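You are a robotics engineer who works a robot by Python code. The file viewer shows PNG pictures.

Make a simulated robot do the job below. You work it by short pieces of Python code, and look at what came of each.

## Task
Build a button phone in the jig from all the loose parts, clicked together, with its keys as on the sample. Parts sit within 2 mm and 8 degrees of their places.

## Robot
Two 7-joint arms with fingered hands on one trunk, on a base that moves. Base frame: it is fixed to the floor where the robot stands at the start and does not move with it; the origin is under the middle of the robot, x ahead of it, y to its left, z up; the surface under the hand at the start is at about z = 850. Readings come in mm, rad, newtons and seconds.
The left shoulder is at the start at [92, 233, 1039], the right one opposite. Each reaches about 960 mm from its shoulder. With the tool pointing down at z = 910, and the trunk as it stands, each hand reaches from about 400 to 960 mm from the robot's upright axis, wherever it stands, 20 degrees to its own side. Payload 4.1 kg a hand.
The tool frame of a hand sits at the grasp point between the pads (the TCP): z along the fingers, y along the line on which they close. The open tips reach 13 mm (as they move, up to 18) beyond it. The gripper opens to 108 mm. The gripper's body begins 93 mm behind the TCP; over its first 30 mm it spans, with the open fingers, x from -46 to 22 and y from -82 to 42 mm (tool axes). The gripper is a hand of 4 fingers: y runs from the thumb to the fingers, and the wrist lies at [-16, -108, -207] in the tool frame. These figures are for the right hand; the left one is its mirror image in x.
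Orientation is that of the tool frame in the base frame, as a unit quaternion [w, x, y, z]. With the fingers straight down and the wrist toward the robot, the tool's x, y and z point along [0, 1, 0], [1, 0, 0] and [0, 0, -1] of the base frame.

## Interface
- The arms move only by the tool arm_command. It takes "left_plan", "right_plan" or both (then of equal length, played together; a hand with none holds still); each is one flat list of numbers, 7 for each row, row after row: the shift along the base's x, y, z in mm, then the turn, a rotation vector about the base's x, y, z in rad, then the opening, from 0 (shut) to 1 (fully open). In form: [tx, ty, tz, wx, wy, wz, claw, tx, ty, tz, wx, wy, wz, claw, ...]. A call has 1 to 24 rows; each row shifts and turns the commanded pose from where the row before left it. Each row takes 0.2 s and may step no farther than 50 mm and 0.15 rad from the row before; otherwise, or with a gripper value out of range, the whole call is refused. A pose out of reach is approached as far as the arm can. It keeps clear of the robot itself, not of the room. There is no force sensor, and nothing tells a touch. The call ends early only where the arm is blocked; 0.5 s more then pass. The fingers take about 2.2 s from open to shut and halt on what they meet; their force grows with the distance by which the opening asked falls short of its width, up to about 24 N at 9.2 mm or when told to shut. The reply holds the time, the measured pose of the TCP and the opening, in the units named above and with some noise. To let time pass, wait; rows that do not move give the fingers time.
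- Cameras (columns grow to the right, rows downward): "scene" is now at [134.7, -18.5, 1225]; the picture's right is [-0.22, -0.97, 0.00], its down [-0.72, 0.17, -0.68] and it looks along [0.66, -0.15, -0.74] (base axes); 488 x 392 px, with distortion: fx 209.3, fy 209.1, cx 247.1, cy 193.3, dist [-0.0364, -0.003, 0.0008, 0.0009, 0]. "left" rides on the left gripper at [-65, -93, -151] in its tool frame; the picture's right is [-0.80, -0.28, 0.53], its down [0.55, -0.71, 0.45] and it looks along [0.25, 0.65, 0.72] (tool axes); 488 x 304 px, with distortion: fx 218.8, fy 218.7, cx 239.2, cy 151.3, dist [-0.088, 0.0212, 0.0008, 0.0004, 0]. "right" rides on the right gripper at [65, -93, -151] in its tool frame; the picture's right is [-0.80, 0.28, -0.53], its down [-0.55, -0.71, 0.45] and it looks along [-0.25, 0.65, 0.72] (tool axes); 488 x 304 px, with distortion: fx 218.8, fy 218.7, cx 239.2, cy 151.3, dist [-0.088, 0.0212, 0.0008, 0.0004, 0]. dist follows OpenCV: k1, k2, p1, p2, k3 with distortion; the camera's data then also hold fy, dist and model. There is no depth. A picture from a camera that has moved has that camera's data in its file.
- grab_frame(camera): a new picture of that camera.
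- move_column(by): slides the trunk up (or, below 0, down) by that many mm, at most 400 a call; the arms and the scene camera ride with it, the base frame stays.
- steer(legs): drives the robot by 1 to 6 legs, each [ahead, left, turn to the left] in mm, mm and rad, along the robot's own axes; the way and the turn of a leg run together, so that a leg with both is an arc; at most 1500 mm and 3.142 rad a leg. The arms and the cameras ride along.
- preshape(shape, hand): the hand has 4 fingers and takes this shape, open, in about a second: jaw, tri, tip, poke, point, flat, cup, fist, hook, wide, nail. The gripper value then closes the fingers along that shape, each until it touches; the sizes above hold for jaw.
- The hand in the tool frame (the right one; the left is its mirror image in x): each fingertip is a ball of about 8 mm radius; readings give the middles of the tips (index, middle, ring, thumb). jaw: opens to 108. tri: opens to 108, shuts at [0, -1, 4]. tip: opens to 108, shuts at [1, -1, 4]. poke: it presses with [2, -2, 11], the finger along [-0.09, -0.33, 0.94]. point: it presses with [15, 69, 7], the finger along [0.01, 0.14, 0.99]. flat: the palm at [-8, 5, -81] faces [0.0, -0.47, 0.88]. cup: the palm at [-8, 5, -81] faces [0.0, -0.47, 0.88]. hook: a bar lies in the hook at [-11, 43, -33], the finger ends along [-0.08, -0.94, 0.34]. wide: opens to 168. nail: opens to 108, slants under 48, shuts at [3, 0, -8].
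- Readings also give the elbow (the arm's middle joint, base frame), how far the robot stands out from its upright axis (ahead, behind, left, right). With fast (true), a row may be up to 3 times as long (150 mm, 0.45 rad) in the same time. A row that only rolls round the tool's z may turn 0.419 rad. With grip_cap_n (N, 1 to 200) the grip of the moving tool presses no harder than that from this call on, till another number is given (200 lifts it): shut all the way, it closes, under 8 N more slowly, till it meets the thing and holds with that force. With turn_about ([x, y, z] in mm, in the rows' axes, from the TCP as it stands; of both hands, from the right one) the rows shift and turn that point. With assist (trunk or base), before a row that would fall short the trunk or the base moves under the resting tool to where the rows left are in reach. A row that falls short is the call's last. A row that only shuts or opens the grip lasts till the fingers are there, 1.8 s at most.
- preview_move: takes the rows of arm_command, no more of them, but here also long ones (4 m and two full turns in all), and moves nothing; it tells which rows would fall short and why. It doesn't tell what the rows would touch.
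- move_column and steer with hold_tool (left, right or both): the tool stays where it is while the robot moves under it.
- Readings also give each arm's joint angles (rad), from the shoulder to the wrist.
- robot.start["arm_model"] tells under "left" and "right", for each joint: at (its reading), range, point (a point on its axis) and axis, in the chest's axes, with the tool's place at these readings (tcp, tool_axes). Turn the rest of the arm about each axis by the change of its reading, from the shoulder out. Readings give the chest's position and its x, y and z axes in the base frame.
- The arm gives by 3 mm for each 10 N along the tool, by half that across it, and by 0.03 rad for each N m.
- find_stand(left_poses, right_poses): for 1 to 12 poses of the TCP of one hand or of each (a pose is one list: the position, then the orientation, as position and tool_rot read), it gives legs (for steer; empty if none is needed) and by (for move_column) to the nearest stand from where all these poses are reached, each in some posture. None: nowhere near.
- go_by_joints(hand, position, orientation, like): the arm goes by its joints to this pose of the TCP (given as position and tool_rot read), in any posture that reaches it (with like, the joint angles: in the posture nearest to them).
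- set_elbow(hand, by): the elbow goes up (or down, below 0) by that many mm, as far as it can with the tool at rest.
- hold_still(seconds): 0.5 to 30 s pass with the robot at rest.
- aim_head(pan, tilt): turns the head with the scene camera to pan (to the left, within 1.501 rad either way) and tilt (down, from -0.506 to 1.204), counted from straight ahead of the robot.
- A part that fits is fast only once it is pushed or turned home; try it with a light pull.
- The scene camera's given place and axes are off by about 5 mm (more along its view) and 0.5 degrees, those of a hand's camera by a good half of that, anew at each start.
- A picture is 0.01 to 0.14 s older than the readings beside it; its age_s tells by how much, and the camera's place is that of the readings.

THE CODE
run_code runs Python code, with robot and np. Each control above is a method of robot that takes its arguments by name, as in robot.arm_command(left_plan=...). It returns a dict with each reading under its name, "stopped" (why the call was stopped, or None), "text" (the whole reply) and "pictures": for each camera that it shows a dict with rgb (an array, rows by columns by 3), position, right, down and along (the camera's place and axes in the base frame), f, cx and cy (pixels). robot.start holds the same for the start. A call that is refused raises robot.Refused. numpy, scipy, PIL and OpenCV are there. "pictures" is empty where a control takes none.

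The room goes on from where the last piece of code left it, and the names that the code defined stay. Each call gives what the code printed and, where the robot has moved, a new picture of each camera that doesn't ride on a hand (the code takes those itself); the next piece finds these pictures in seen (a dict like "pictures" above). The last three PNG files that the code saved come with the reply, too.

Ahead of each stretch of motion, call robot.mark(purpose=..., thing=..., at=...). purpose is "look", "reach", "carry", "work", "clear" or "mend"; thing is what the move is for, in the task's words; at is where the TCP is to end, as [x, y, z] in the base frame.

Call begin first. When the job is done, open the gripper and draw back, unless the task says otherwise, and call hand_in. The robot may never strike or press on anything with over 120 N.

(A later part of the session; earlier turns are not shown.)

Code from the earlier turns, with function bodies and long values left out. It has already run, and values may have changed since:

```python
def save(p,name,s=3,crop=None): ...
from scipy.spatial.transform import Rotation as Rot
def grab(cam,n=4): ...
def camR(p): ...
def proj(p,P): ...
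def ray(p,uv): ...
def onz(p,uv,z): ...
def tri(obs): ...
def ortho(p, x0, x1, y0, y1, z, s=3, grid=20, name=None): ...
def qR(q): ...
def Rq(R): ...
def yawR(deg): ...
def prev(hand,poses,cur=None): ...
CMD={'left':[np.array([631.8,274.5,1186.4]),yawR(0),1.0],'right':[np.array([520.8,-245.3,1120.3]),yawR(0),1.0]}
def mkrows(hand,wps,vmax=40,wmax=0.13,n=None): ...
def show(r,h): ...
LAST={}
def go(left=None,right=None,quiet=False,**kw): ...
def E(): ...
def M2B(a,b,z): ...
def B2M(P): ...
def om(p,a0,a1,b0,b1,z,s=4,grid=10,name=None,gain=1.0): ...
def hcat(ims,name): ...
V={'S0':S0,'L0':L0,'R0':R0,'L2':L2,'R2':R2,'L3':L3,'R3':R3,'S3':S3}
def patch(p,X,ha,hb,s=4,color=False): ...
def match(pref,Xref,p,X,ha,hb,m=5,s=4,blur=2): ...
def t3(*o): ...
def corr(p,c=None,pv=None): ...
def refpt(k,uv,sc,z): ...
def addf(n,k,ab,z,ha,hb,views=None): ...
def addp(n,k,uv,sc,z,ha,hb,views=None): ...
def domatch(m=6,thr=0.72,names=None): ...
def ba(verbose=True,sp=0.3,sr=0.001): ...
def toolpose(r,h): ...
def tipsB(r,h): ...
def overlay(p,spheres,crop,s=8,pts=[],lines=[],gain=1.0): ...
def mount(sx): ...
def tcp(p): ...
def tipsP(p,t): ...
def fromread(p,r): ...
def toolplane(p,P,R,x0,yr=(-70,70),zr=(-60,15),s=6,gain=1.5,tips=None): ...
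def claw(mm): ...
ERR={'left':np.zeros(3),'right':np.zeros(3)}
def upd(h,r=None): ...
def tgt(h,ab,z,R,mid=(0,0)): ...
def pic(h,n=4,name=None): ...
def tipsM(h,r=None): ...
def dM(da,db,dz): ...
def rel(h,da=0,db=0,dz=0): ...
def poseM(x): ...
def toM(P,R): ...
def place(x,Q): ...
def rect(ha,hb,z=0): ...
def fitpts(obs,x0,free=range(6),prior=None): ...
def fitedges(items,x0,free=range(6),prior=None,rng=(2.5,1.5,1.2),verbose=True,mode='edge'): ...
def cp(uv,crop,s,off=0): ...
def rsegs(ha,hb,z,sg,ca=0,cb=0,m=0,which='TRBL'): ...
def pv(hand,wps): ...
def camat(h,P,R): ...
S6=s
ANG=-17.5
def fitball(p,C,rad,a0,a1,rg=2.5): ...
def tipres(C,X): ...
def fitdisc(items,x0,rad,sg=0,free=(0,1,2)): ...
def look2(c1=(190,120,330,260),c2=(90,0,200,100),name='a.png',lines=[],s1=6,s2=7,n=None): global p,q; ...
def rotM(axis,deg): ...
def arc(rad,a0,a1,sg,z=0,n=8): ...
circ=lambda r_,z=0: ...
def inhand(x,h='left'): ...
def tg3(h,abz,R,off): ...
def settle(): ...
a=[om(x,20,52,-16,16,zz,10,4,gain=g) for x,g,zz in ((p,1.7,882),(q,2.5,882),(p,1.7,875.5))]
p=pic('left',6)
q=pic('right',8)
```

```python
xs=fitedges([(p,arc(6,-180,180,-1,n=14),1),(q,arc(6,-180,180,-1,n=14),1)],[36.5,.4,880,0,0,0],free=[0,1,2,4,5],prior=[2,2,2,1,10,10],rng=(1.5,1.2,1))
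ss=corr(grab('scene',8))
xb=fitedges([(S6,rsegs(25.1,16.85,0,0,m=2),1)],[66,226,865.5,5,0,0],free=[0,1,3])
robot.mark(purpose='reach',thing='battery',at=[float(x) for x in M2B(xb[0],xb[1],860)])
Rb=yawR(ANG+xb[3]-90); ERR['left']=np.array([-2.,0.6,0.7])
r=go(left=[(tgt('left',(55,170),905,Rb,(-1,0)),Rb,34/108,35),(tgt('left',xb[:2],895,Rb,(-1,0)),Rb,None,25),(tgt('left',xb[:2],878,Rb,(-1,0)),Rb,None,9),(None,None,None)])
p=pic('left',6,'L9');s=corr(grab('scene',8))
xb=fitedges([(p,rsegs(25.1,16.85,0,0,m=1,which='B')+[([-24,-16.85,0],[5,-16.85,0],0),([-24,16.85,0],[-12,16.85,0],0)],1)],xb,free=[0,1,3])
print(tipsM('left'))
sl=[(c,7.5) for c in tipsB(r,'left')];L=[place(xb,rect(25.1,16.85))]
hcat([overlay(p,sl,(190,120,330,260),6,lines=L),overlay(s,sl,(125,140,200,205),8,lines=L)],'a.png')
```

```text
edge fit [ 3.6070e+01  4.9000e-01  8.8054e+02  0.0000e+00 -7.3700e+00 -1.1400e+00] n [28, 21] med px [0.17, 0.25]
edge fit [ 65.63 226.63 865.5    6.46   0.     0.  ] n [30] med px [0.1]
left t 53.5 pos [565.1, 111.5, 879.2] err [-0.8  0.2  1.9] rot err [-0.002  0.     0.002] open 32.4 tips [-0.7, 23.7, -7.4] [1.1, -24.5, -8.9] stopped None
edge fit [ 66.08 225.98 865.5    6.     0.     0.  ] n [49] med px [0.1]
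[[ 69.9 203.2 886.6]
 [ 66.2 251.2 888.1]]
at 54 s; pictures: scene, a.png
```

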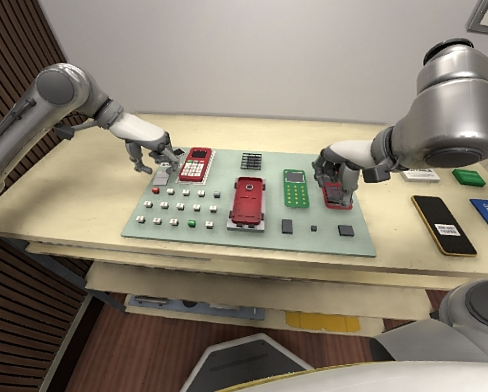

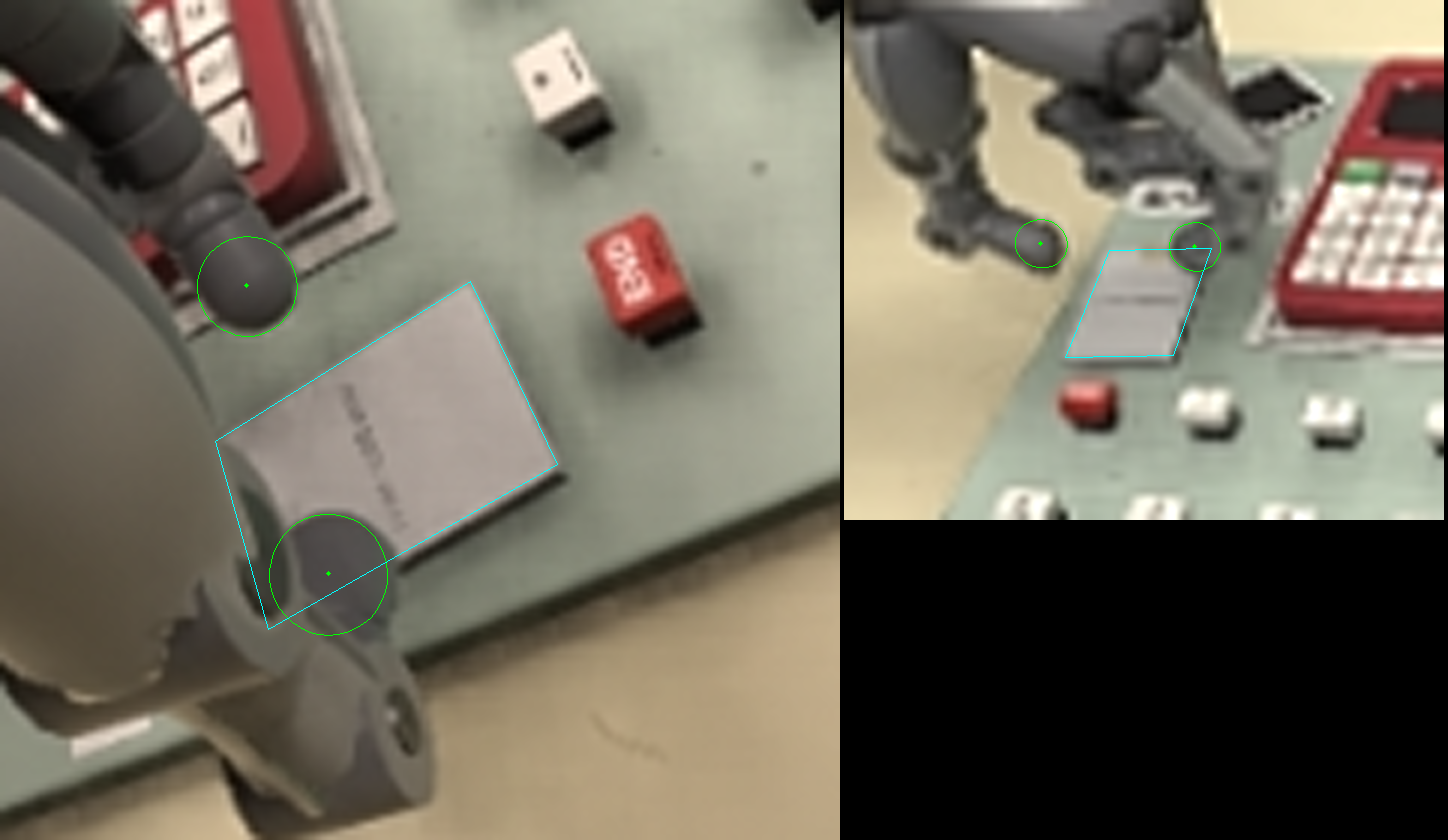

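```python
dz=858.5-CMD['left'][0][2]
r=go(left=[(rel('left',-1.3,-0.5,dz+7),None,None,7),(rel('left',-1.3,-0.5,dz),None,None,2.5),(None,None,None)])
print(tipsM('left'))
p=pic('left',4);s=corr(grab('scene',4))
sl=[(c,7.5) for c in tipsB(r,'left')];L=[place(xb,rect(25.1,16.85))]
hcat([overlay(p,sl,(190,120,330,260),6,lines=L),overlay(s,sl,(135,150,195,200),12,lines=L)],'a.png')
```

```text
left t 55.0 pos [563.3, 111.4, 860.2] err [-1.2  0.2  1.7] rot err [-0.002 -0.002  0.002] open 32.7 tips [-0.4, 23.9, -7.7] [1.1, -24.5, -8.9] stopped None
[[ 68.5 202.4 867.9]
 [ 64.5 250.6 869.1]]
at 55 s; pictures: scene, a.png
```

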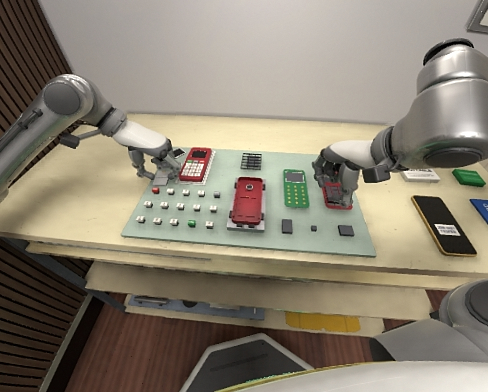

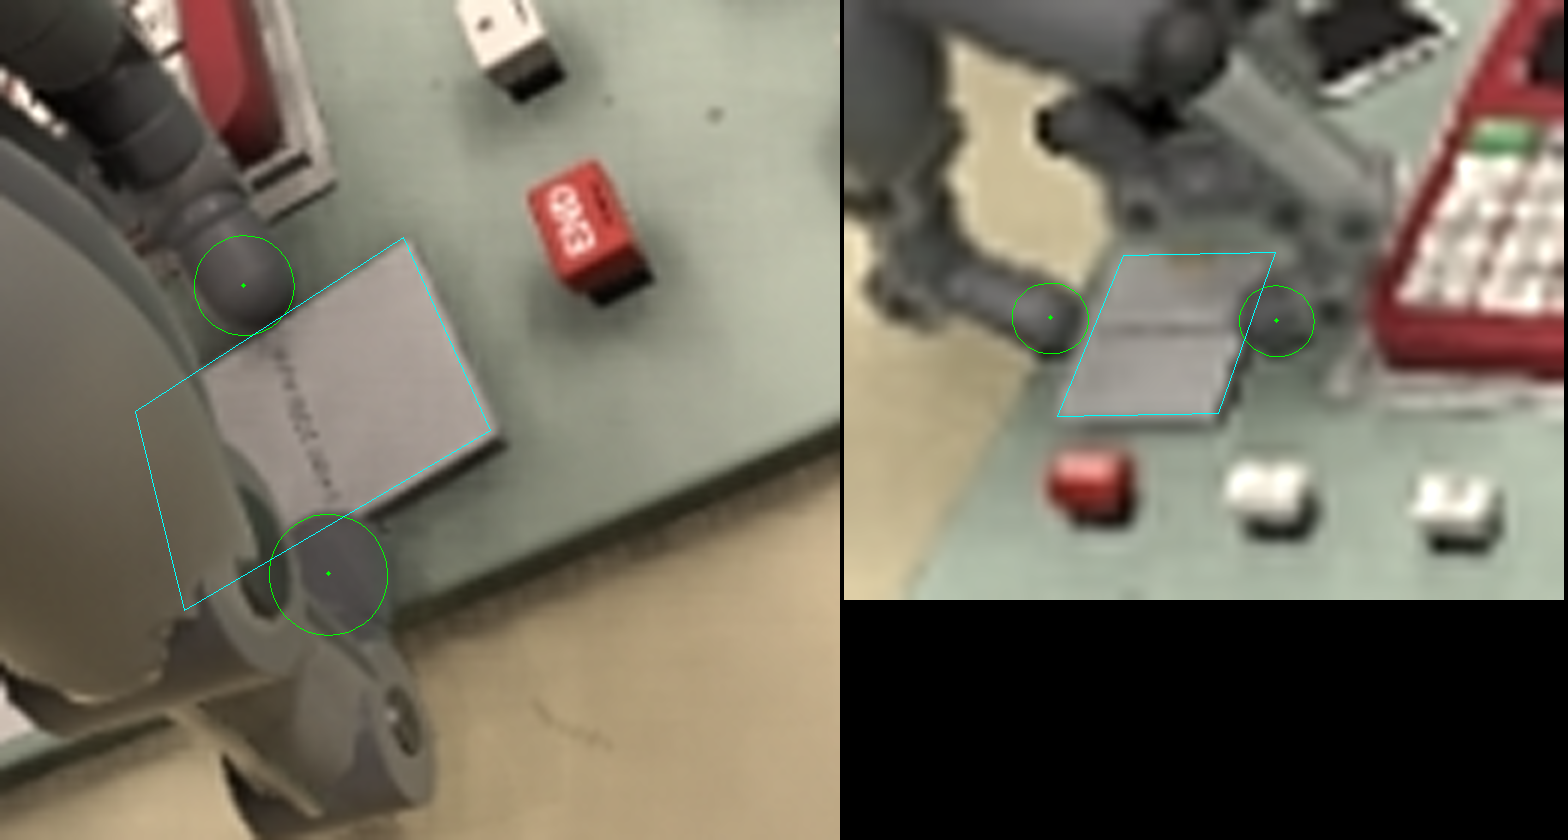

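```python
r=go(left=[(rel('left',0,0,-1.6),None,None,2),(None,None,None)])
r=go(left=[(None,None,0.0),(None,None,0.0)],grip_cap_n=5)
print(tipsM('left'))
def battfit(x0,s=None,q=None):
    it=[(p,[([-25.1,-16,0],[-25.1,16,0],0),([-24,-16.85,0],[-9,-16.85,0],0),([-24,16.85,0],[-11,16.85,0],0)],1)]
    if s is not None: it.append((s,[([-25.1,-16,0],[-25.1,16,0],0),([-24,16.85,0],[-8,16.85,0],0),([10,16.85,0],[24,16.85,0],0),([-24,-16.85,0],[-8,-16.85,0],0),([25.1,-8,0],[25.1,16,0],0)],.7))
    return fitedges(it,x0,prior=[3,3,3,5,8,8])
robot.mark(purpose='carry',thing='battery',at=[float(x) for x in M2B(-20.3,0,886)])
r=go(left=[(rel('left',0,0,12),None,0.0,6),(None,None,None)])
p=pic('left',4);s=corr(grab('scene',4))
x1=xb.copy();x1[2]+=r['left_position'][2]-860.5
x1=battfit(x1,s); print(inhand(x1)[0])
sl=[(c,7.5) for c in tipsB(r,'left')];L=[place(x1,rect(25.1,16.85))]
hcat([overlay(p,sl,(190,120,330,260),6,lines=L),overlay(s,sl,(135,145,195,200),12,lines=L)],'a.png')
```

```text
left t 55.5 pos [562.4, 112.4, 860.5] err [-2.1  1.2  3.6] rot err [-0.002 -0.002  0.002] open 34.7 tips [-0.4, 23.9, -7.7] [1.1, -24.5, -8.9] stopped None
left t 56.4 pos [562.3, 111.1, 861.1] err [-2.2 -0.1  4.2] rot err [-0.006 -0.001  0.002] open 29.9 tips [-1.0, 23.9, -8.7] [-0.1, -21.3, -8.7] stopped None
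[[ 67.1 201.7 869.9]
 [ 62.8 246.7 869.7]]
left t 57.2 pos [563.3, 111.7, 870.2] err [-1.2  0.5  1.3] rot err [-0.002 -0.002  0.002] open 27.7 tips [-1.4, 21.4, -8.2] [-0.1, -20.9, -9.0] stopped None
edge fit [ 6.556e+01  2.254e+02  8.727e+02  5.350e+00 -9.210e+00  3.400e-01] n [42, 20] med px [0.08, 0.3]
[-0.66892287  0.9506514  -2.49634616]
at 57 s; pictures: scene, a.png
```

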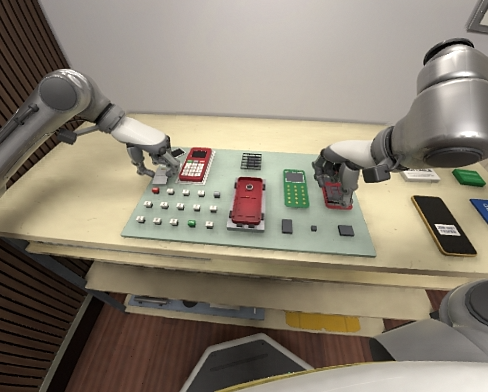

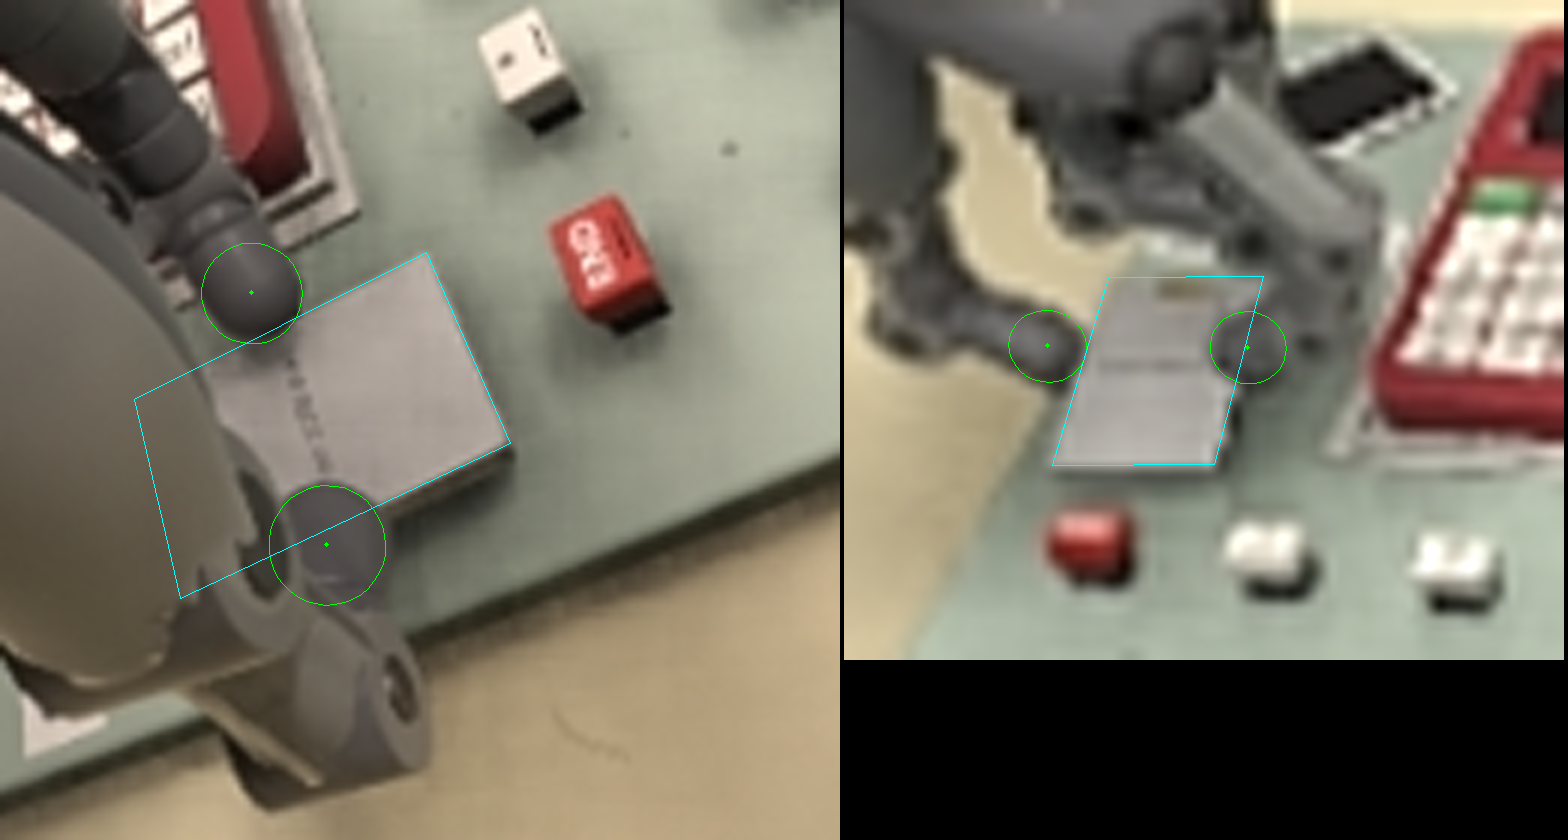

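```python
robot.mark(purpose='mend',thing='battery',at=[float(x) for x in M2B(59,225.5,860)])
z0=CMD['left'][0][2]
r=go(left=[(rel('left',0,0,861.3-z0),None,0.0,4),(None,None,34/108),(rel('left',-6.8,-0.9,861.3-z0),None,None,3.5),(rel('left',-6.8,-0.9,859.0-z0),None,None,2.5)])
print(tipsM('left'))
r=go(left=[(None,None,0.0)]+[(None,None,0.0)]*4,grip_cap_n=6)
print(tipsM('left'))
r=go(left=[(rel('left',0,0,11),None,0.0,5.5),(None,None,None),(None,None,None)])
p=pic('left',4);s=corr(grab('scene',4))
x1=xb.copy();x1[2]+=r['left_position'][2]-861.5
x1=battfit(x1,s); print(inhand(x1)[0])
sl=[(c,7.5) for c in tipsB(r,'left')];L=[place(x1,rect(25.1,16.85))]
hcat([overlay(p,sl,(190,120,330,260),6,lines=L),overlay(s,sl,(135,145,195,200),12,lines=L)],'a.png')
```

```text
left t 59.3 pos [556.1, 113.4, 861.5] err [-1.6  1.   2.5] rot err [-0.002 -0.002  0.002] open 34.0 tips [-0.9, 23.3, -8.1] [1.6, -25.4, -8.6] stopped None
[[ 60.5 202.6 869.6]
 [ 57.4 251.3 870.1]]
left t 60.9 pos [555.4, 111.4, 860.5] err [-2.3 -1.   1.5] rot err [-0.002 -0.002  0.002] open 27.5 tips [-2.2, 21.3, -7.5] [0.0, -23.0, -10.0] stopped None
[[ 58.9 202.4 868. ]
 [ 56.  246.6 870.5]]
left t 61.8 pos [555.5, 114.2, 871.1] err [-2.2  1.8  1.1] rot err [-0.002 -0.002  0.002] open 25.0 tips [-2.0, 21.4, -7.8] [-0.2, -21.0, -8.3] stopped None
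edge fit [ 67.26 228.06 871.83   1.94 -12.44   1.18] n [11, 22] med px [0.27, 0.18]
[ 9.44809782 -0.52479959 -0.71179251]
at 62 s; pictures: scene, a.png
```

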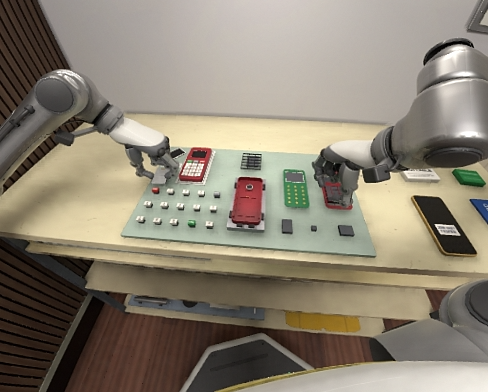

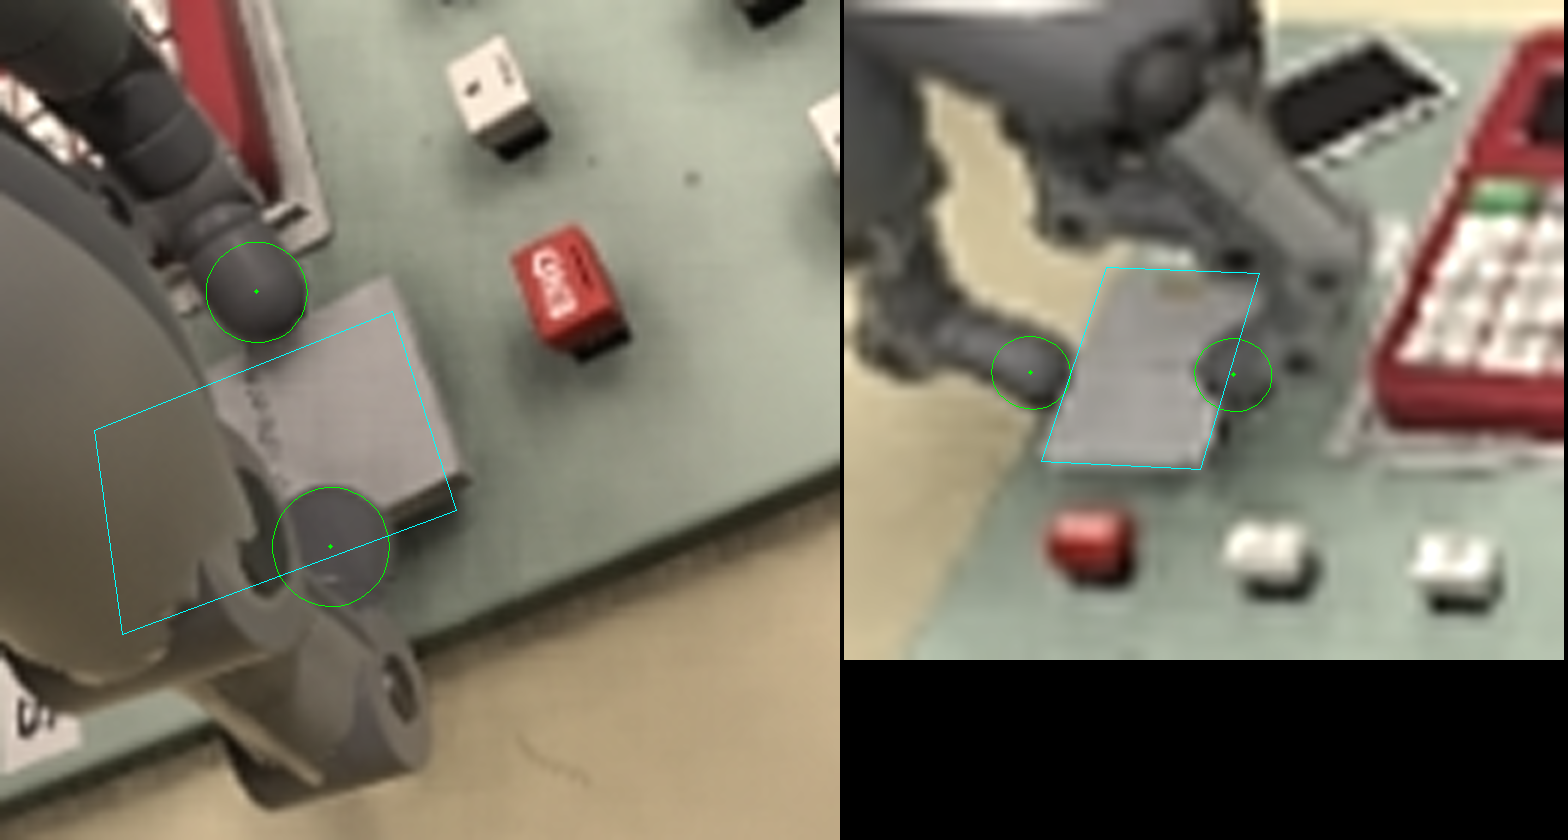

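```python
c1=(190,120);c2=(135,145)
x1=fitpts([(p,[-25.1,-16.85,0],cp((388,277),c1,6),1),(p,[-25.1,16.85,0],cp((463,472),c1,6),1),
 (s,[-25.1,16.85,0],cp((1041,462),c2,12,844),.7),(s,[-25.1,-16.85,0],cp((1204,462),c2,12,844),.7),(s,[25.1,16.85,0],cp((1103,270),c2,12,844),.5),(s,[25.1,-16.85,0],cp((1262,272),c2,12,844),.5)],[66,226,874,5,0,0])
def battfit(x0,s=None):
    it=[(p,[([-25.1,-16,0],[-25.1,16,0],0),([-24,-16.85,0],[-14,-16.85,0],0),([-24,16.85,0],[-15,16.85,0],0),([-1,-16.85,0],[3,-16.85,0],0)],1)]
    if s is not None: it.append((s,[([-25.1,-16,0],[-25.1,16,0],0),([-24,16.85,0],[-14,16.85,0],0),([4,16.85,0],[24,16.85,0],0),([-24,-16.85,0],[-14,-16.85,0],0),([25.1,-8,0],[25.1,16,0],0)],.7))
    return fitedges(it,x0,prior=[2,2,2,3,5,5],rng=(1.5,1.2,1))
x1=battfit(x1,s); print(inhand(x1)[0])
p0=p
r=robot.hold_still(seconds=1.5);LAST['r']=r;show(r,'left')
p=pic('left',4);s=corr(grab('scene',4))
x2=battfit(x1,s); print(inhand(x2)[0])
L=[place(x2,rect(25.1,16.85))]
hcat([overlay(p0,[],(210,150,290,220),10,lines=[place(x1,rect(25.1,16.85))]),overlay(p,[],(210,150,290,220),10,lines=L)],'a.png')
```

```text
fit [ 6.430e+01  2.261e+02  8.746e+02  4.200e+00 -1.020e+01  1.000e-01] res [ 0.  -0.  -0.1  0.   0.1  0.  -0.   0.1 -0.   0.1 -0.2  0. ]
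edge fit [ 6.4080e+01  2.2617e+02  8.7361e+02  4.0900e+00 -5.9800e+00 -2.8000e-01] n [37, 17] med px [0.08, 0.22]
[ 6.08256994  0.99875119 -2.49198281]
left t 63.3 pos [555.6, 113.8, 871.2] err [-2.1  1.4  1.2] rot err [-0.002 -0.002  0.002] open 24.9 tips [-2.0, 21.4, -7.8] [-0.2, -21.0, -8.3] stopped None
edge fit [ 6.4310e+01  2.2538e+02  8.7459e+02  3.8800e+00 -1.0300e+01 -7.8000e-01] n [36, 20] med px [0.11, 0.26]
[ 6.04827945  1.42960242 -3.37309543]
at 63 s; pictures: scene, a.png
```

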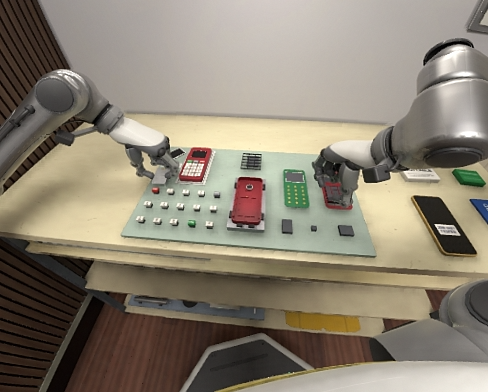

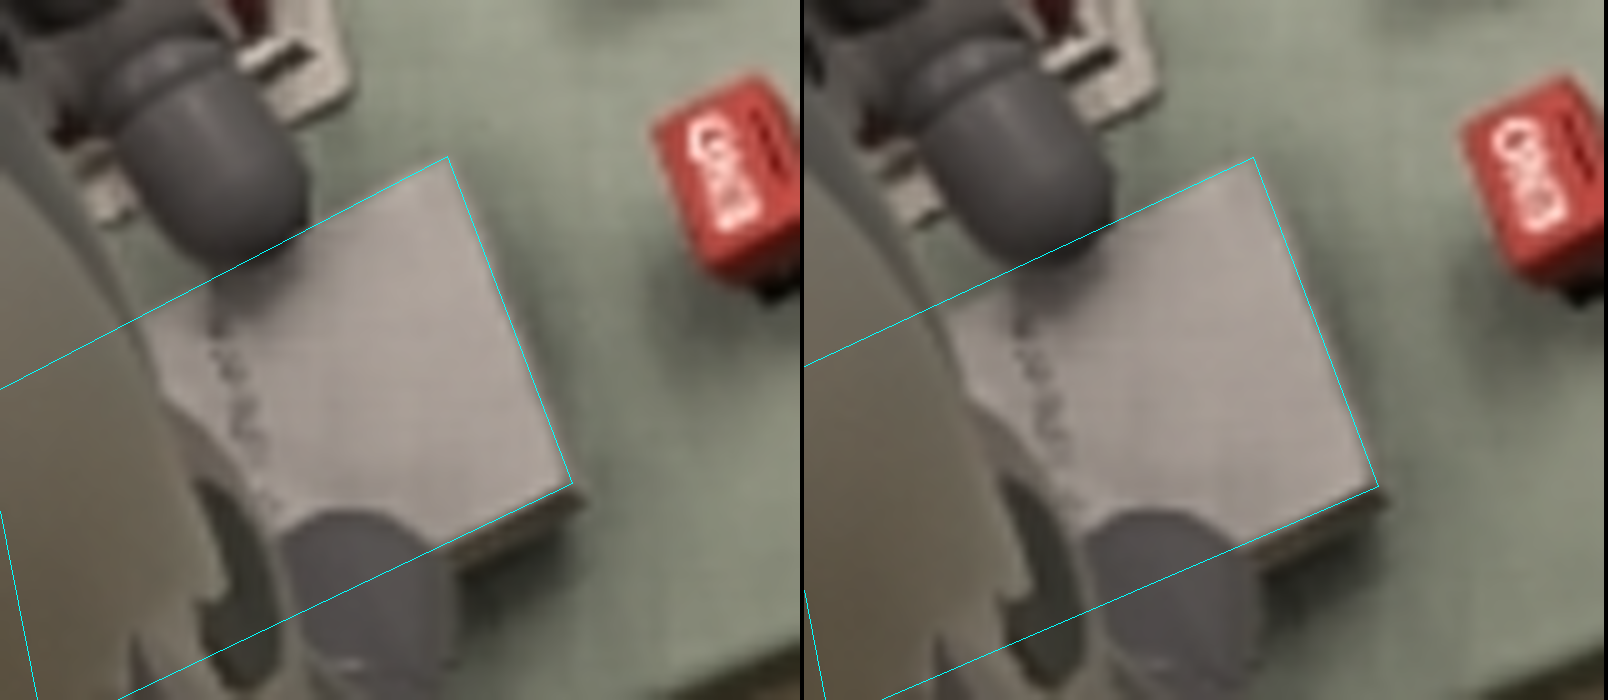

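```python
def smooth(h,pts,R1=None,c=None,vmax=30,acc=7,rfrac=(0.1,0.9),cs=None):
    "rounded path through pts (commanded base positions), eased; returns waypoints for go"
    P0,R0,c0=CMD[h]; Q=np.array([P0]+[np.array(x,float) for x in pts])
    for _ in range(3):
        if len(Q)>2:
            N=[Q[0]]
            for i in range(1,len(Q)-1):
                d0=Q[i-1]-Q[i];d1=Q[i+1]-Q[i]
                N+= [Q[i]+d0*min(.25,12/ (np.linalg.norm(d0)+1e-9)),Q[i]+d1*min(.25,12/(np.linalg.norm(d1)+1e-9))]
            Q=np.array(N+[Q[-1]])
    sL=np.r_[0,np.cumsum(np.linalg.norm(np.diff(Q,axis=0),axis=1))]; L=sL[-1]
    R1=R0 if R1 is None else R1; rv=(R1*R0.inv()).as_rotvec()
    n=1
    while True:
        v=np.minimum(vmax,acc*np.minimum(np.arange(n)+1,n-np.arange(n))-acc*.3)
        if v.sum()>=L:
            ss=np.cumsum(v)/v.sum(); fr=np.clip((ss-rfrac[0])/(rfrac[1]-rfrac[0]),0,1); fr[-1]=1
            if np.diff(np.r_[0,fr]).max()*np.linalg.norm(rv)<=0.128: break
        n+=1
    return [(np.array([np.interp(x*L,sL,Q[:,k]) for k in range(3)]),Rot.from_rotvec(rv*f)*R0,(c if (cs is None or x>=cs) else None),49) for x,f in zip(ss,fr)]
xB=(x1+x2)/2; offB,RoB=inhand(xB); upd('left')
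def toolfor(x,off,Ro,h='left'):
    Po,R_=poseM(x); R=R_*Ro.inv(); return Po-R.apply(off)-ERR[h],R
Rb2=rotM('z',-xB[3])*CMD['left'][1]
robot.mark(purpose='carry',thing='battery',at=[float(x) for x in M2B(-26,0,886)])
zc=CMD['left'][0][2]
w=smooth('left',[rel('left',0,0,893-zc),tg3('left',(62,60,902),Rb2,offB),tg3('left',(-20,0,900),Rb2,offB)],Rb2,0.0,vmax=22,acc=4)
print(len(w))
r=go(left=w+[(None,None,None)])
look2(c2=(50,10,160,100),s2=7)
```

```text
18
left t 67.3 pos [406.6, -76.6, 896.4] err [-3.1  0.6  0.5] rot err [-0.002  0.    -0.005] open 24.9 tips [-2.0, 21.4, -7.8] [-0.2, -21.0, -8.3] stopped None
at 67 s; pictures: scene, a.png
```

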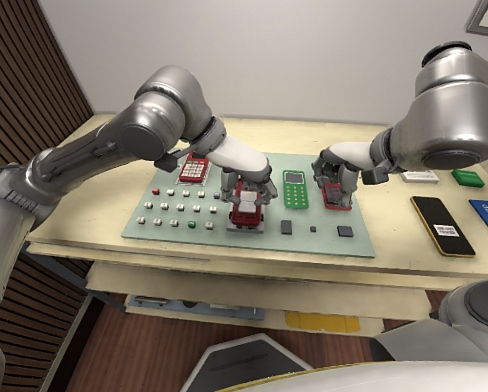

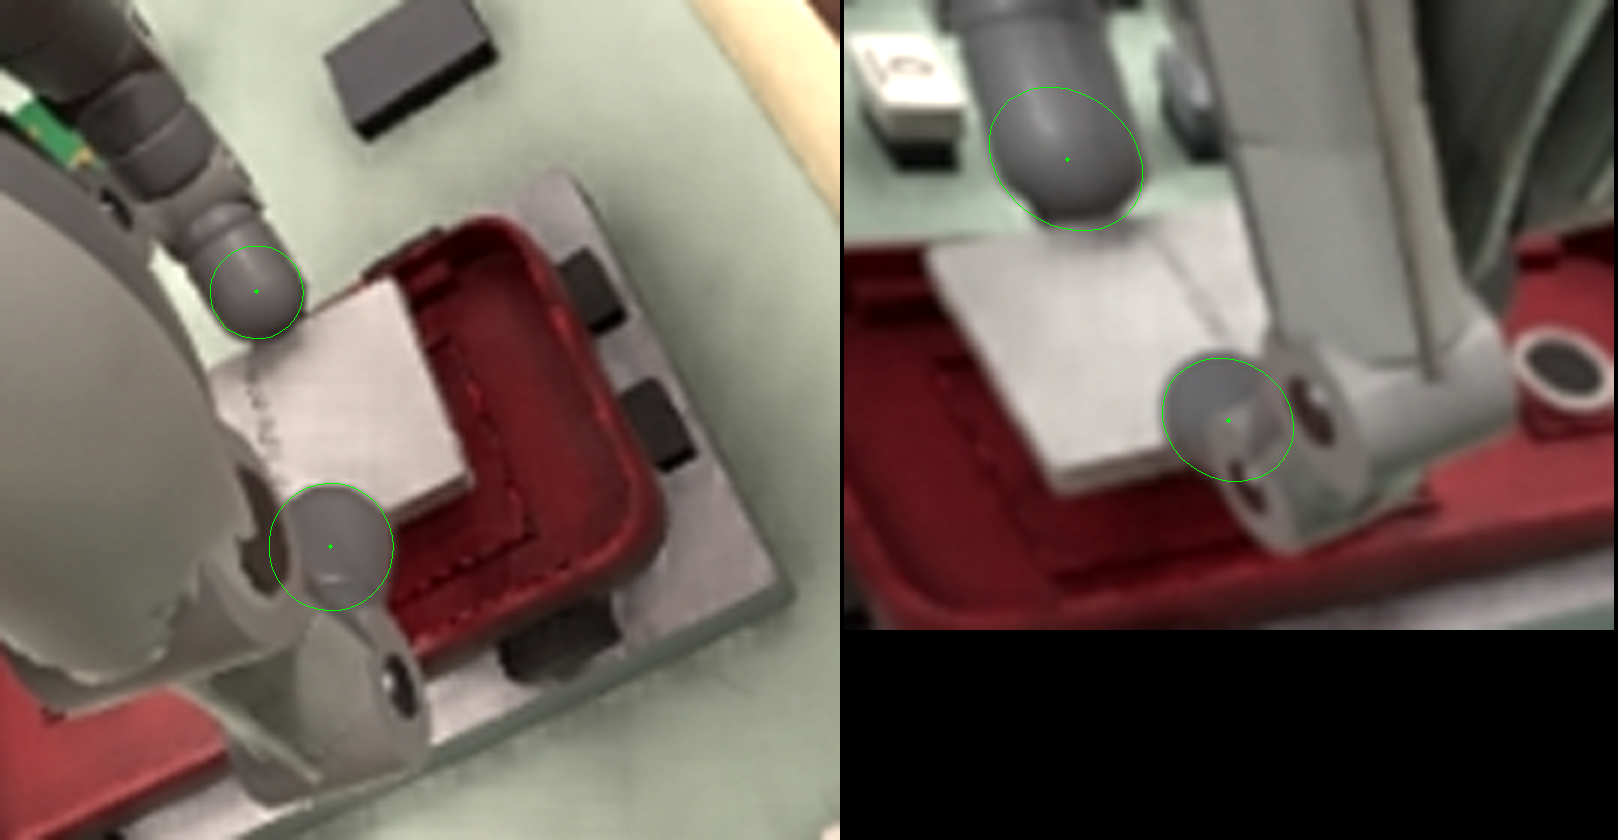

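```python
BAY=np.array([-19.7,0.3,875.4,0,0,0]);RIM=np.array([0.8,0.3,885,0,0,0])
def baysegs(w,m=2): return rsegs(25.7,17.7,0,'D',m=m,which=w)
BAY=fitedges([(V[k],sg,1) for k,sg in [('L6',baysegs('B')+[([10,17.7,0],[-23,17.7,0],'D'),([0,-17.7,0],[-23,-17.7,0],'D')]),('R7',baysegs('TBRL')),('L7',baysegs('TBRL')),('R2',baysegs('TBL')),('L2',baysegs('RL')),('L4',baysegs('RL'))]],BAY,free=[0,1,2,3])
for k,sg in [('L6',baysegs('B')+[([10,17.7,0],[-23,17.7,0],'D'),([0,-17.7,0],[-23,-17.7,0],'D')]),('R7',baysegs('TBRL')),('L7',baysegs('TBRL'))]: fitedges([(V[k],sg,1)],BAY,free=[0,1,3])
def shifted(p,d):
    q=dict(p); q['position']=p['position']+dM(*d); return q
bl=fitedges([(p,baysegs('B')+[([-8,17.7,0],[-23,17.7,0],'D')],1)],BAY,free=[0,1])
br=fitedges([(q,[([-25.7,15,0],[-25.7,-15,0],'D'),([-23,-17.7,0],[-8,-17.7,0],'D')],1)],BAY,free=[0,1])
pl=shifted(p,np.r_[(BAY-bl)[:2],0]);ql=shifted(q,np.r_[(BAY-br)[:2],0])
P,R=toolpose(LAST['r'],'left'); x0=toM(P+R.apply(offB),R*RoB); print(np.round(x0,1))
def battfit2(x0,pl,ql):
    return fitedges([(pl,[([-25.1,-16,0],[-25.1,16,0],0),([-24,-16.85,0],[-14,-16.85,0],0),([-24,16.85,0],[-15,16.85,0],-1),([-1,-16.85,0],[3,-16.85,0],0)],1),(ql,[([-25.1,-16,0],[-25.1,16,0],0),([-24,16.85,0],[-14,16.85,0],0),([-24,-16.85,0],[-15,-16.85,0],-1),([3,16.85,0],[10,16.85,0],0)],1)],x0,prior=[2,2,2,3,5,5],rng=(2,1.2,1))
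x3=battfit2(x0,pl,ql)
L=[place(x3,rect(25.1,16.85)),place(x3,rect(25.1,16.85,-4.5)),place(BAY,rect(25.7,17.7))]
hcat([overlay(pl,[],(210,150,300,235),9,lines=L,gain=1.3),overlay(ql,[],(50,25,140,100),9,lines=L,gain=1.5)],'a.png')
```

```text
edge fit [-1.8830e+01  5.8000e-01  8.7557e+02 -3.6000e-01  0.0000e+00  0.0000e+00] n [52, 106, 131, 50, 44, 46] med px [0.3, 0.11, 0.1, 0.99, 0.1, 0.64]
edge fit [-1.9760e+01  7.8000e-01  8.7557e+02 -7.2000e-01  0.0000e+00  0.0000e+00] n [58] med px [0.11]
edge fit [-1.9170e+01  6.0000e-01  8.7557e+02 -1.4000e-01  0.0000e+00  0.0000e+00] n [106] med px [0.1]
edge fit [-1.8690e+01  5.7000e-01  8.7557e+02 -3.5000e-01  0.0000e+00  0.0000e+00] n [125] med px [0.1]
edge fit [-1.9990e+01  1.5900e+00  8.7557e+02 -3.6000e-01  0.0000e+00  0.0000e+00] n [32] med px [0.11]
edge fit [-1.9560e+01  5.1000e-01  8.7557e+02 -3.6000e-01  0.0000e+00  0.0000e+00] n [23] med px [0.11]
[-2.070e+01 -1.100e+00  8.993e+02 -4.000e-01 -8.000e+00 -5.000e-01]
edge fit [-2.0330e+01 -9.8000e-01  9.0049e+02  2.1000e-01 -8.9300e+00  5.2000e-01] n [38, 33] med px [0.18, 0.26]
at 67 s; pictures: a.png
```

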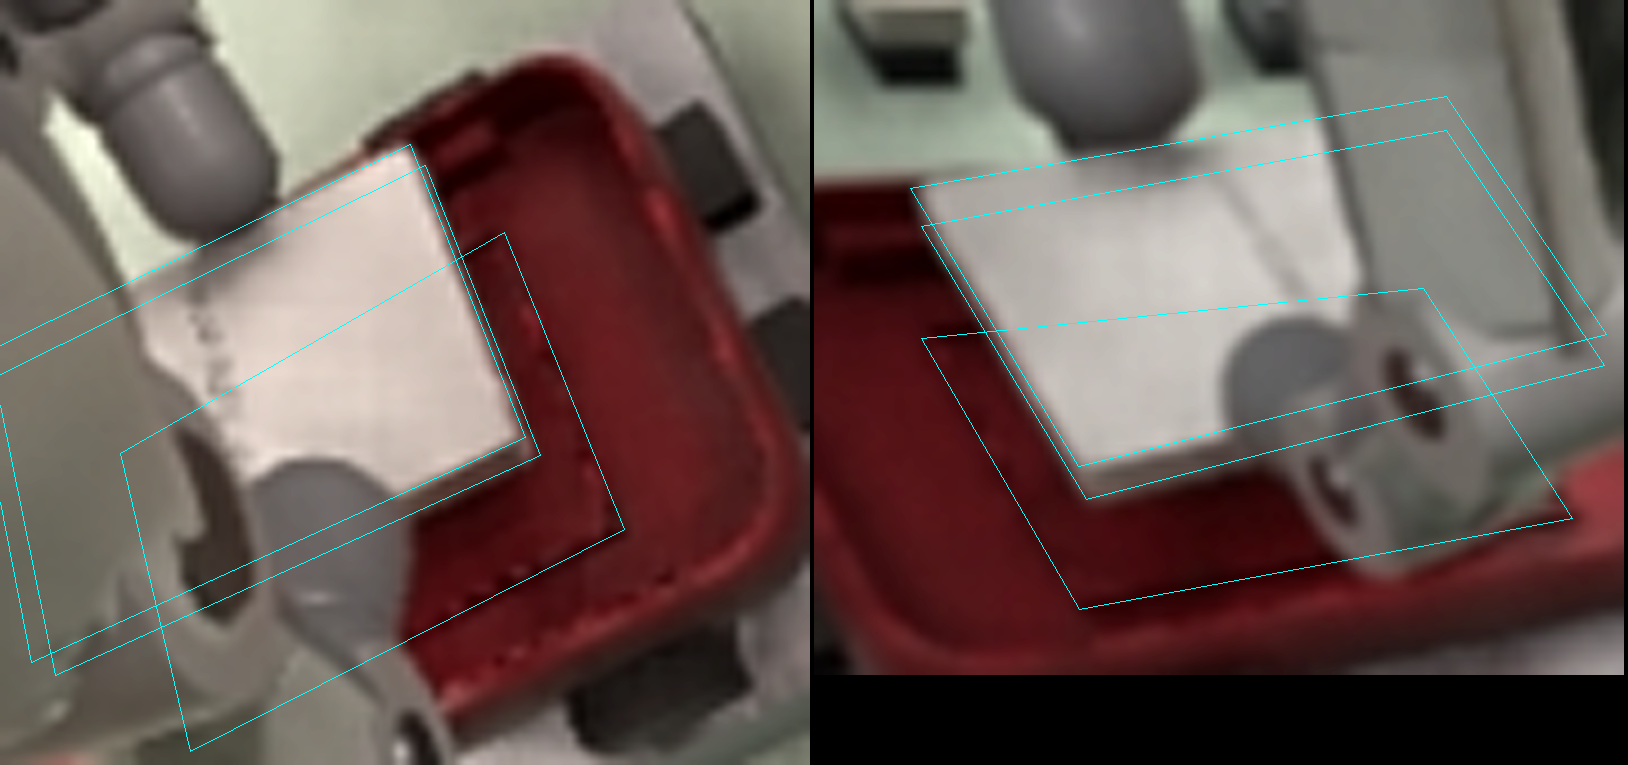

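```python
B0=np.array([-19,0.5,875.5,0,0,0.])
for k in ['L7','R7','L6','R2','R3']:
    o=[]
    for w,i in (('T',0),('B',0),('L',1),('R',1)):
        try:
            y=fitedges([(V[k],baysegs(w,4),1)],B0,free=[i],verbose=False); o.append((w,round(y[i]+{'T':25.7,'B':-25.7,'L':17.7,'R':-17.7}[w],2)))
        except Exception as e: o.append((w,None))
    print(k,np.round(B2M(V[k]['position'])),o)
hcat([om(x,-55,15,-25,25,875.5,8,5,gain=g) for x,g in ((V['L7'],1.5),(V['R7'],2),(p,2.2),(q,2.5))],'a.png')
Rt=rotM('b',-8)*CMD['left'][1]
print(np.round(Rt.apply([1,0,0]),2),pv('left',[(rel('left',1,1,-12),Rt,None)]).split('\n')[0])
```

```text
L7 [  26.   90. 1043.] [('T', np.float64(7.34)), ('B', np.float64(-44.47)), ('L', np.float64(18.28)), ('R', np.float64(-17.24))]
R7 [-102. -154. 1055.] [('T', np.float64(6.92)), ('B', np.float64(-44.95)), ('L', np.float64(18.51)), ('R', np.float64(-17.15))]
L6 [ -83.   93. 1060.] [('T', np.float64(6.58)), ('B', np.float64(-45.51)), ('L', np.float64(18.45)), ('R', np.float64(-16.87))]
R2 [ -40.  -19. 1149.] [('T', np.float64(5.89)), ('B', np.float64(-46.22)), ('L', np.float64(17.35)), ('R', np.float64(-19.59))]
R3 [  -7.   62. 1084.] [('T', np.float64(6.04)), ('B', None), ('L', np.float64(18.18)), ('R', None)]
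[ 0.96 -0.26  0.14] every row is in reach
at 67 s; pictures: scene, a.png
```

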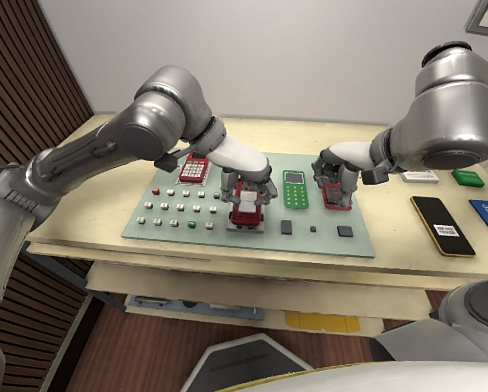

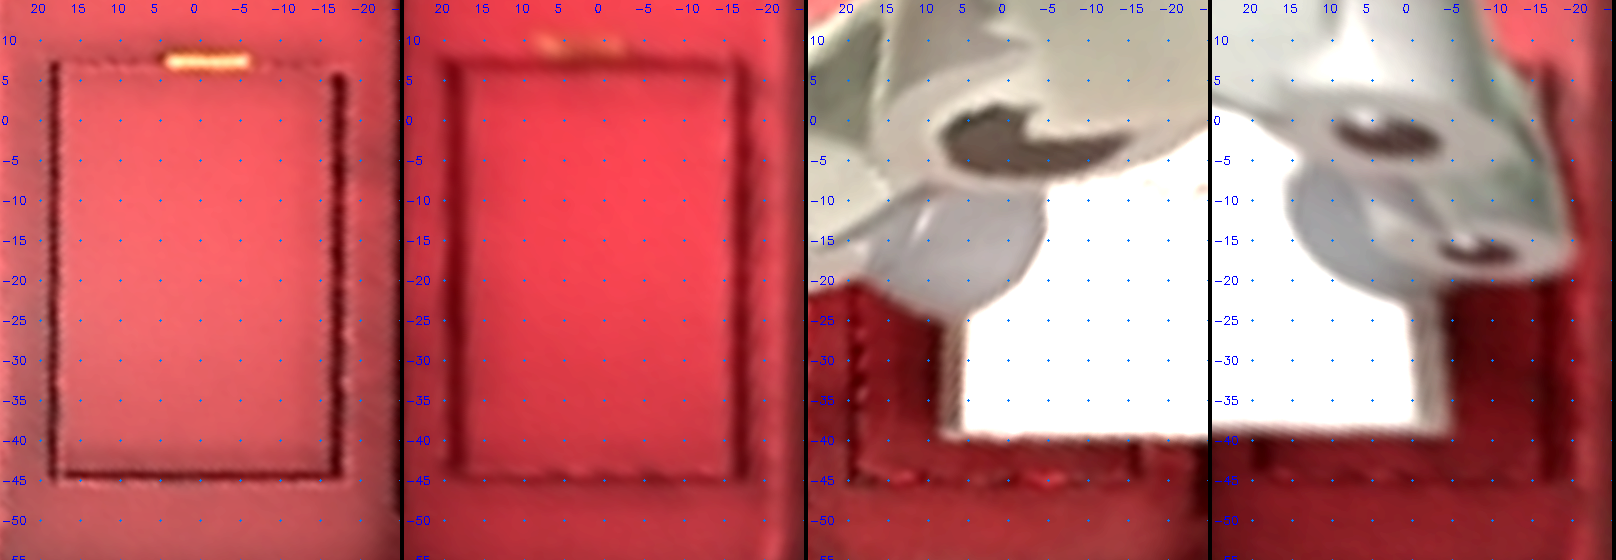

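```python
BAY=np.array([-18.9,0.6,875.5,-0.2,0,0])
def regbay():
    global pl,ql
    bl=fitedges([(p,[([-25.9,15,0],[-25.9,-15,0],'D'),([-8,17.8,0],[-23,17.8,0],'D')],1)],BAY,free=[0,1],rng=(1.5,1.2),verbose=False)
    br=fitedges([(q,[([-25.9,15,0],[-25.9,-15,0],'D'),([-23,-17.8,0],[-8,-17.8,0],'D')],1)],BAY,free=[0,1],rng=(1.5,1.2),verbose=False)
    print('view offsets',np.round((bl-BAY)[:2],2),np.round((br-BAY)[:2],2))
    pl=shifted(p,np.r_[(BAY-bl)[:2],0]);ql=shifted(q,np.r_[(BAY-br)[:2],0])
regbay(); x3=battfit2(x3,pl,ql)
def moveobj(x,xt,h='left'):
    "commanded pose that takes a held thing from measured pose x to xt"
    P0,R0=poseM(x);P1,R1=poseM(xt); D=R1*R0.inv(); P,R=toolpose(LAST['r'],h)
    return CMD[h][0]+(P1+D.apply(P-P0)-P),D*CMD[h][1]
offB,RoB=inhand(x3)
Pt,Rt=moveobj(x3,[-20.8,0.6,889.3,-0.2,-17,x3[5]])
r=go(left=[(Pt,Rt,0.0,4),(None,None,None)])
p=pic('left',6);q=pic('right',6);regbay()
P,R=toolpose(LAST['r'],'left'); x0=toM(P+R.apply(offB),R*RoB); print(np.round(x0,1))
x4=battfit2(x0,pl,ql); print(np.round(B2M(place(x4,[[-25.1,16.85,-4.5],[-25.1,-16.85,-4.5]])),1))
L=[place(x4,rect(25.1,16.85)),place(x4,rect(25.1,16.85,-4.5)),place(BAY,rect(25.9,17.8))]
hcat([overlay(pl,[],(210,150,300,235),9,lines=L,gain=1.6),overlay(ql,[],(50,25,140,100),9,lines=L,gain=1.8)],'a.png')
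```

```text
view offsets [-0.87  0.9 ] [-0.47  0.12]
edge fit [-2.0750e+01 -5.8000e-01  9.0047e+02 -1.9000e-01 -6.5700e+00  7.2000e-01] n [38, 32] med px [0.12, 0.21]
left t 68.7 pos [408.5, -76.4, 883.5] err [-2.3 -0.1 -0.2] rot err [-0.004  0.003  0.   ] open 25.2 tips [-0.8, 22.1, -7.1] [-0.2, -22.2, -9.0] stopped None
view offsets [-1.39  1.32] [1.85 0.37]
[-1.980e+01  2.000e-01  8.886e+02  1.000e-01 -1.690e+01  5.000e-01]
edge fit [-1.9660e+01  6.8000e-01  8.9047e+02  1.1400e+00 -1.7430e+01  1.4300e+00] n [38, 16] med px [0.07, 0.11]
[[-42.7  17.2 879.1]
 [-41.8 -16.5 878.3]]
at 69 s; pictures: scene, a.png
```

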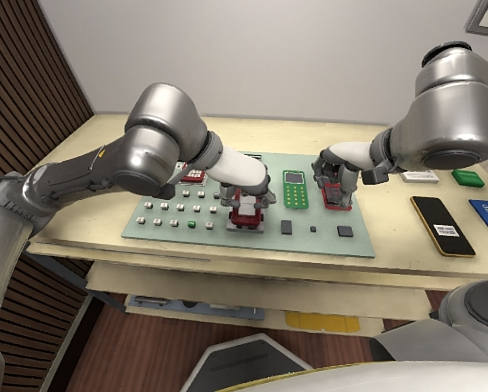

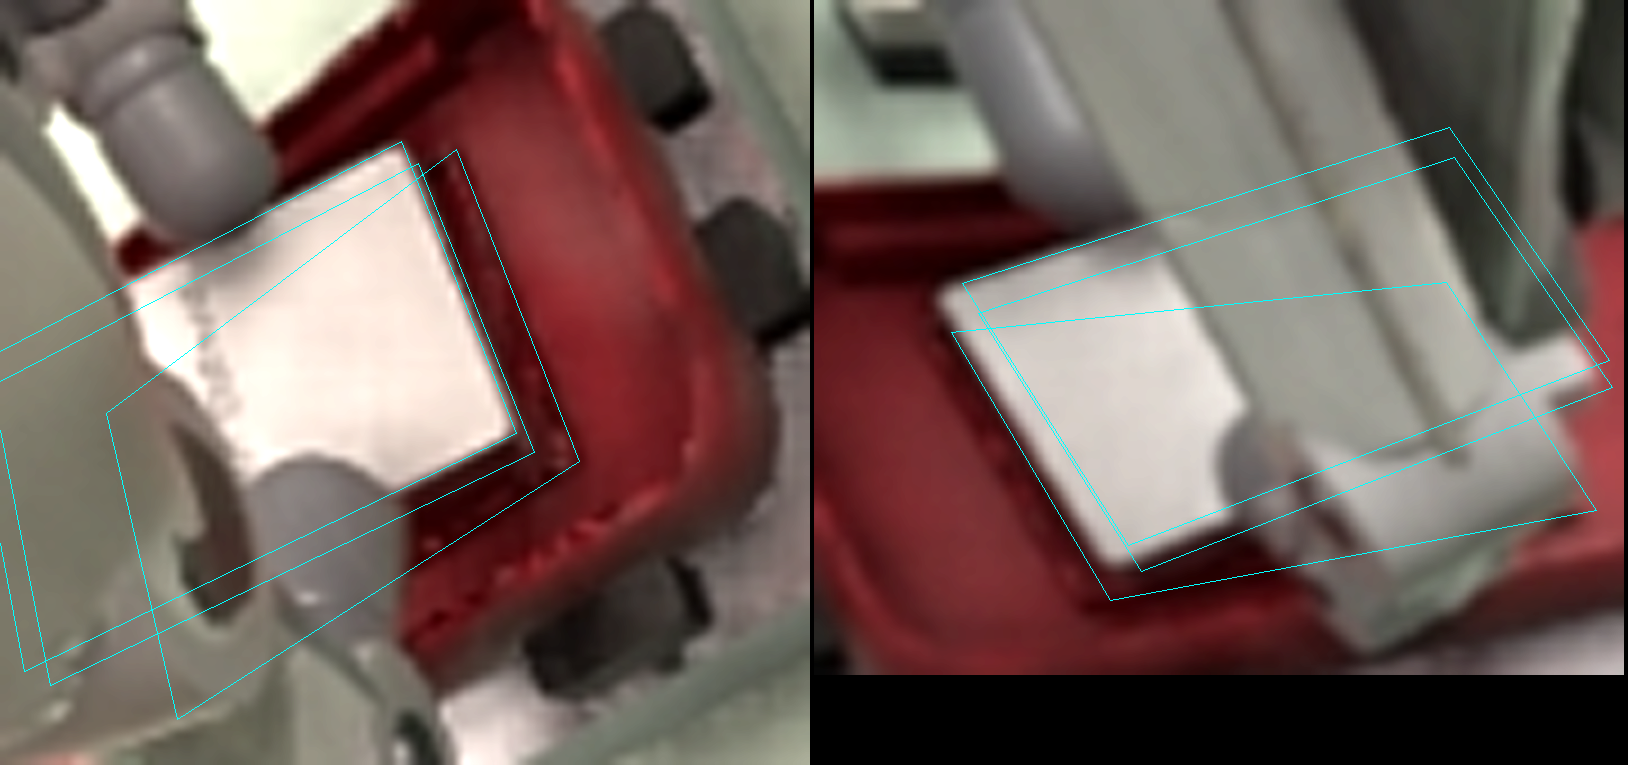

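```python
PB,QB=p,q
hcat([om(V[k],-85,85,-45,45,878,4.3,10,gain=g) for k,g in [('L6',1.5),('L7',1.5),('R7',1.9),('R2',1.3)]],'a.png')
hcat([om(V[k],-85,85,-45,45,873,4.3,10,gain=g) for k,g in [('L6',1.5),('L7',1.5),('R7',1.9),('R2',1.3)]],'b.png')
save(p,'c.png',3)
```

```text
at 69 s; pictures: a.png, b.png, c.png
```

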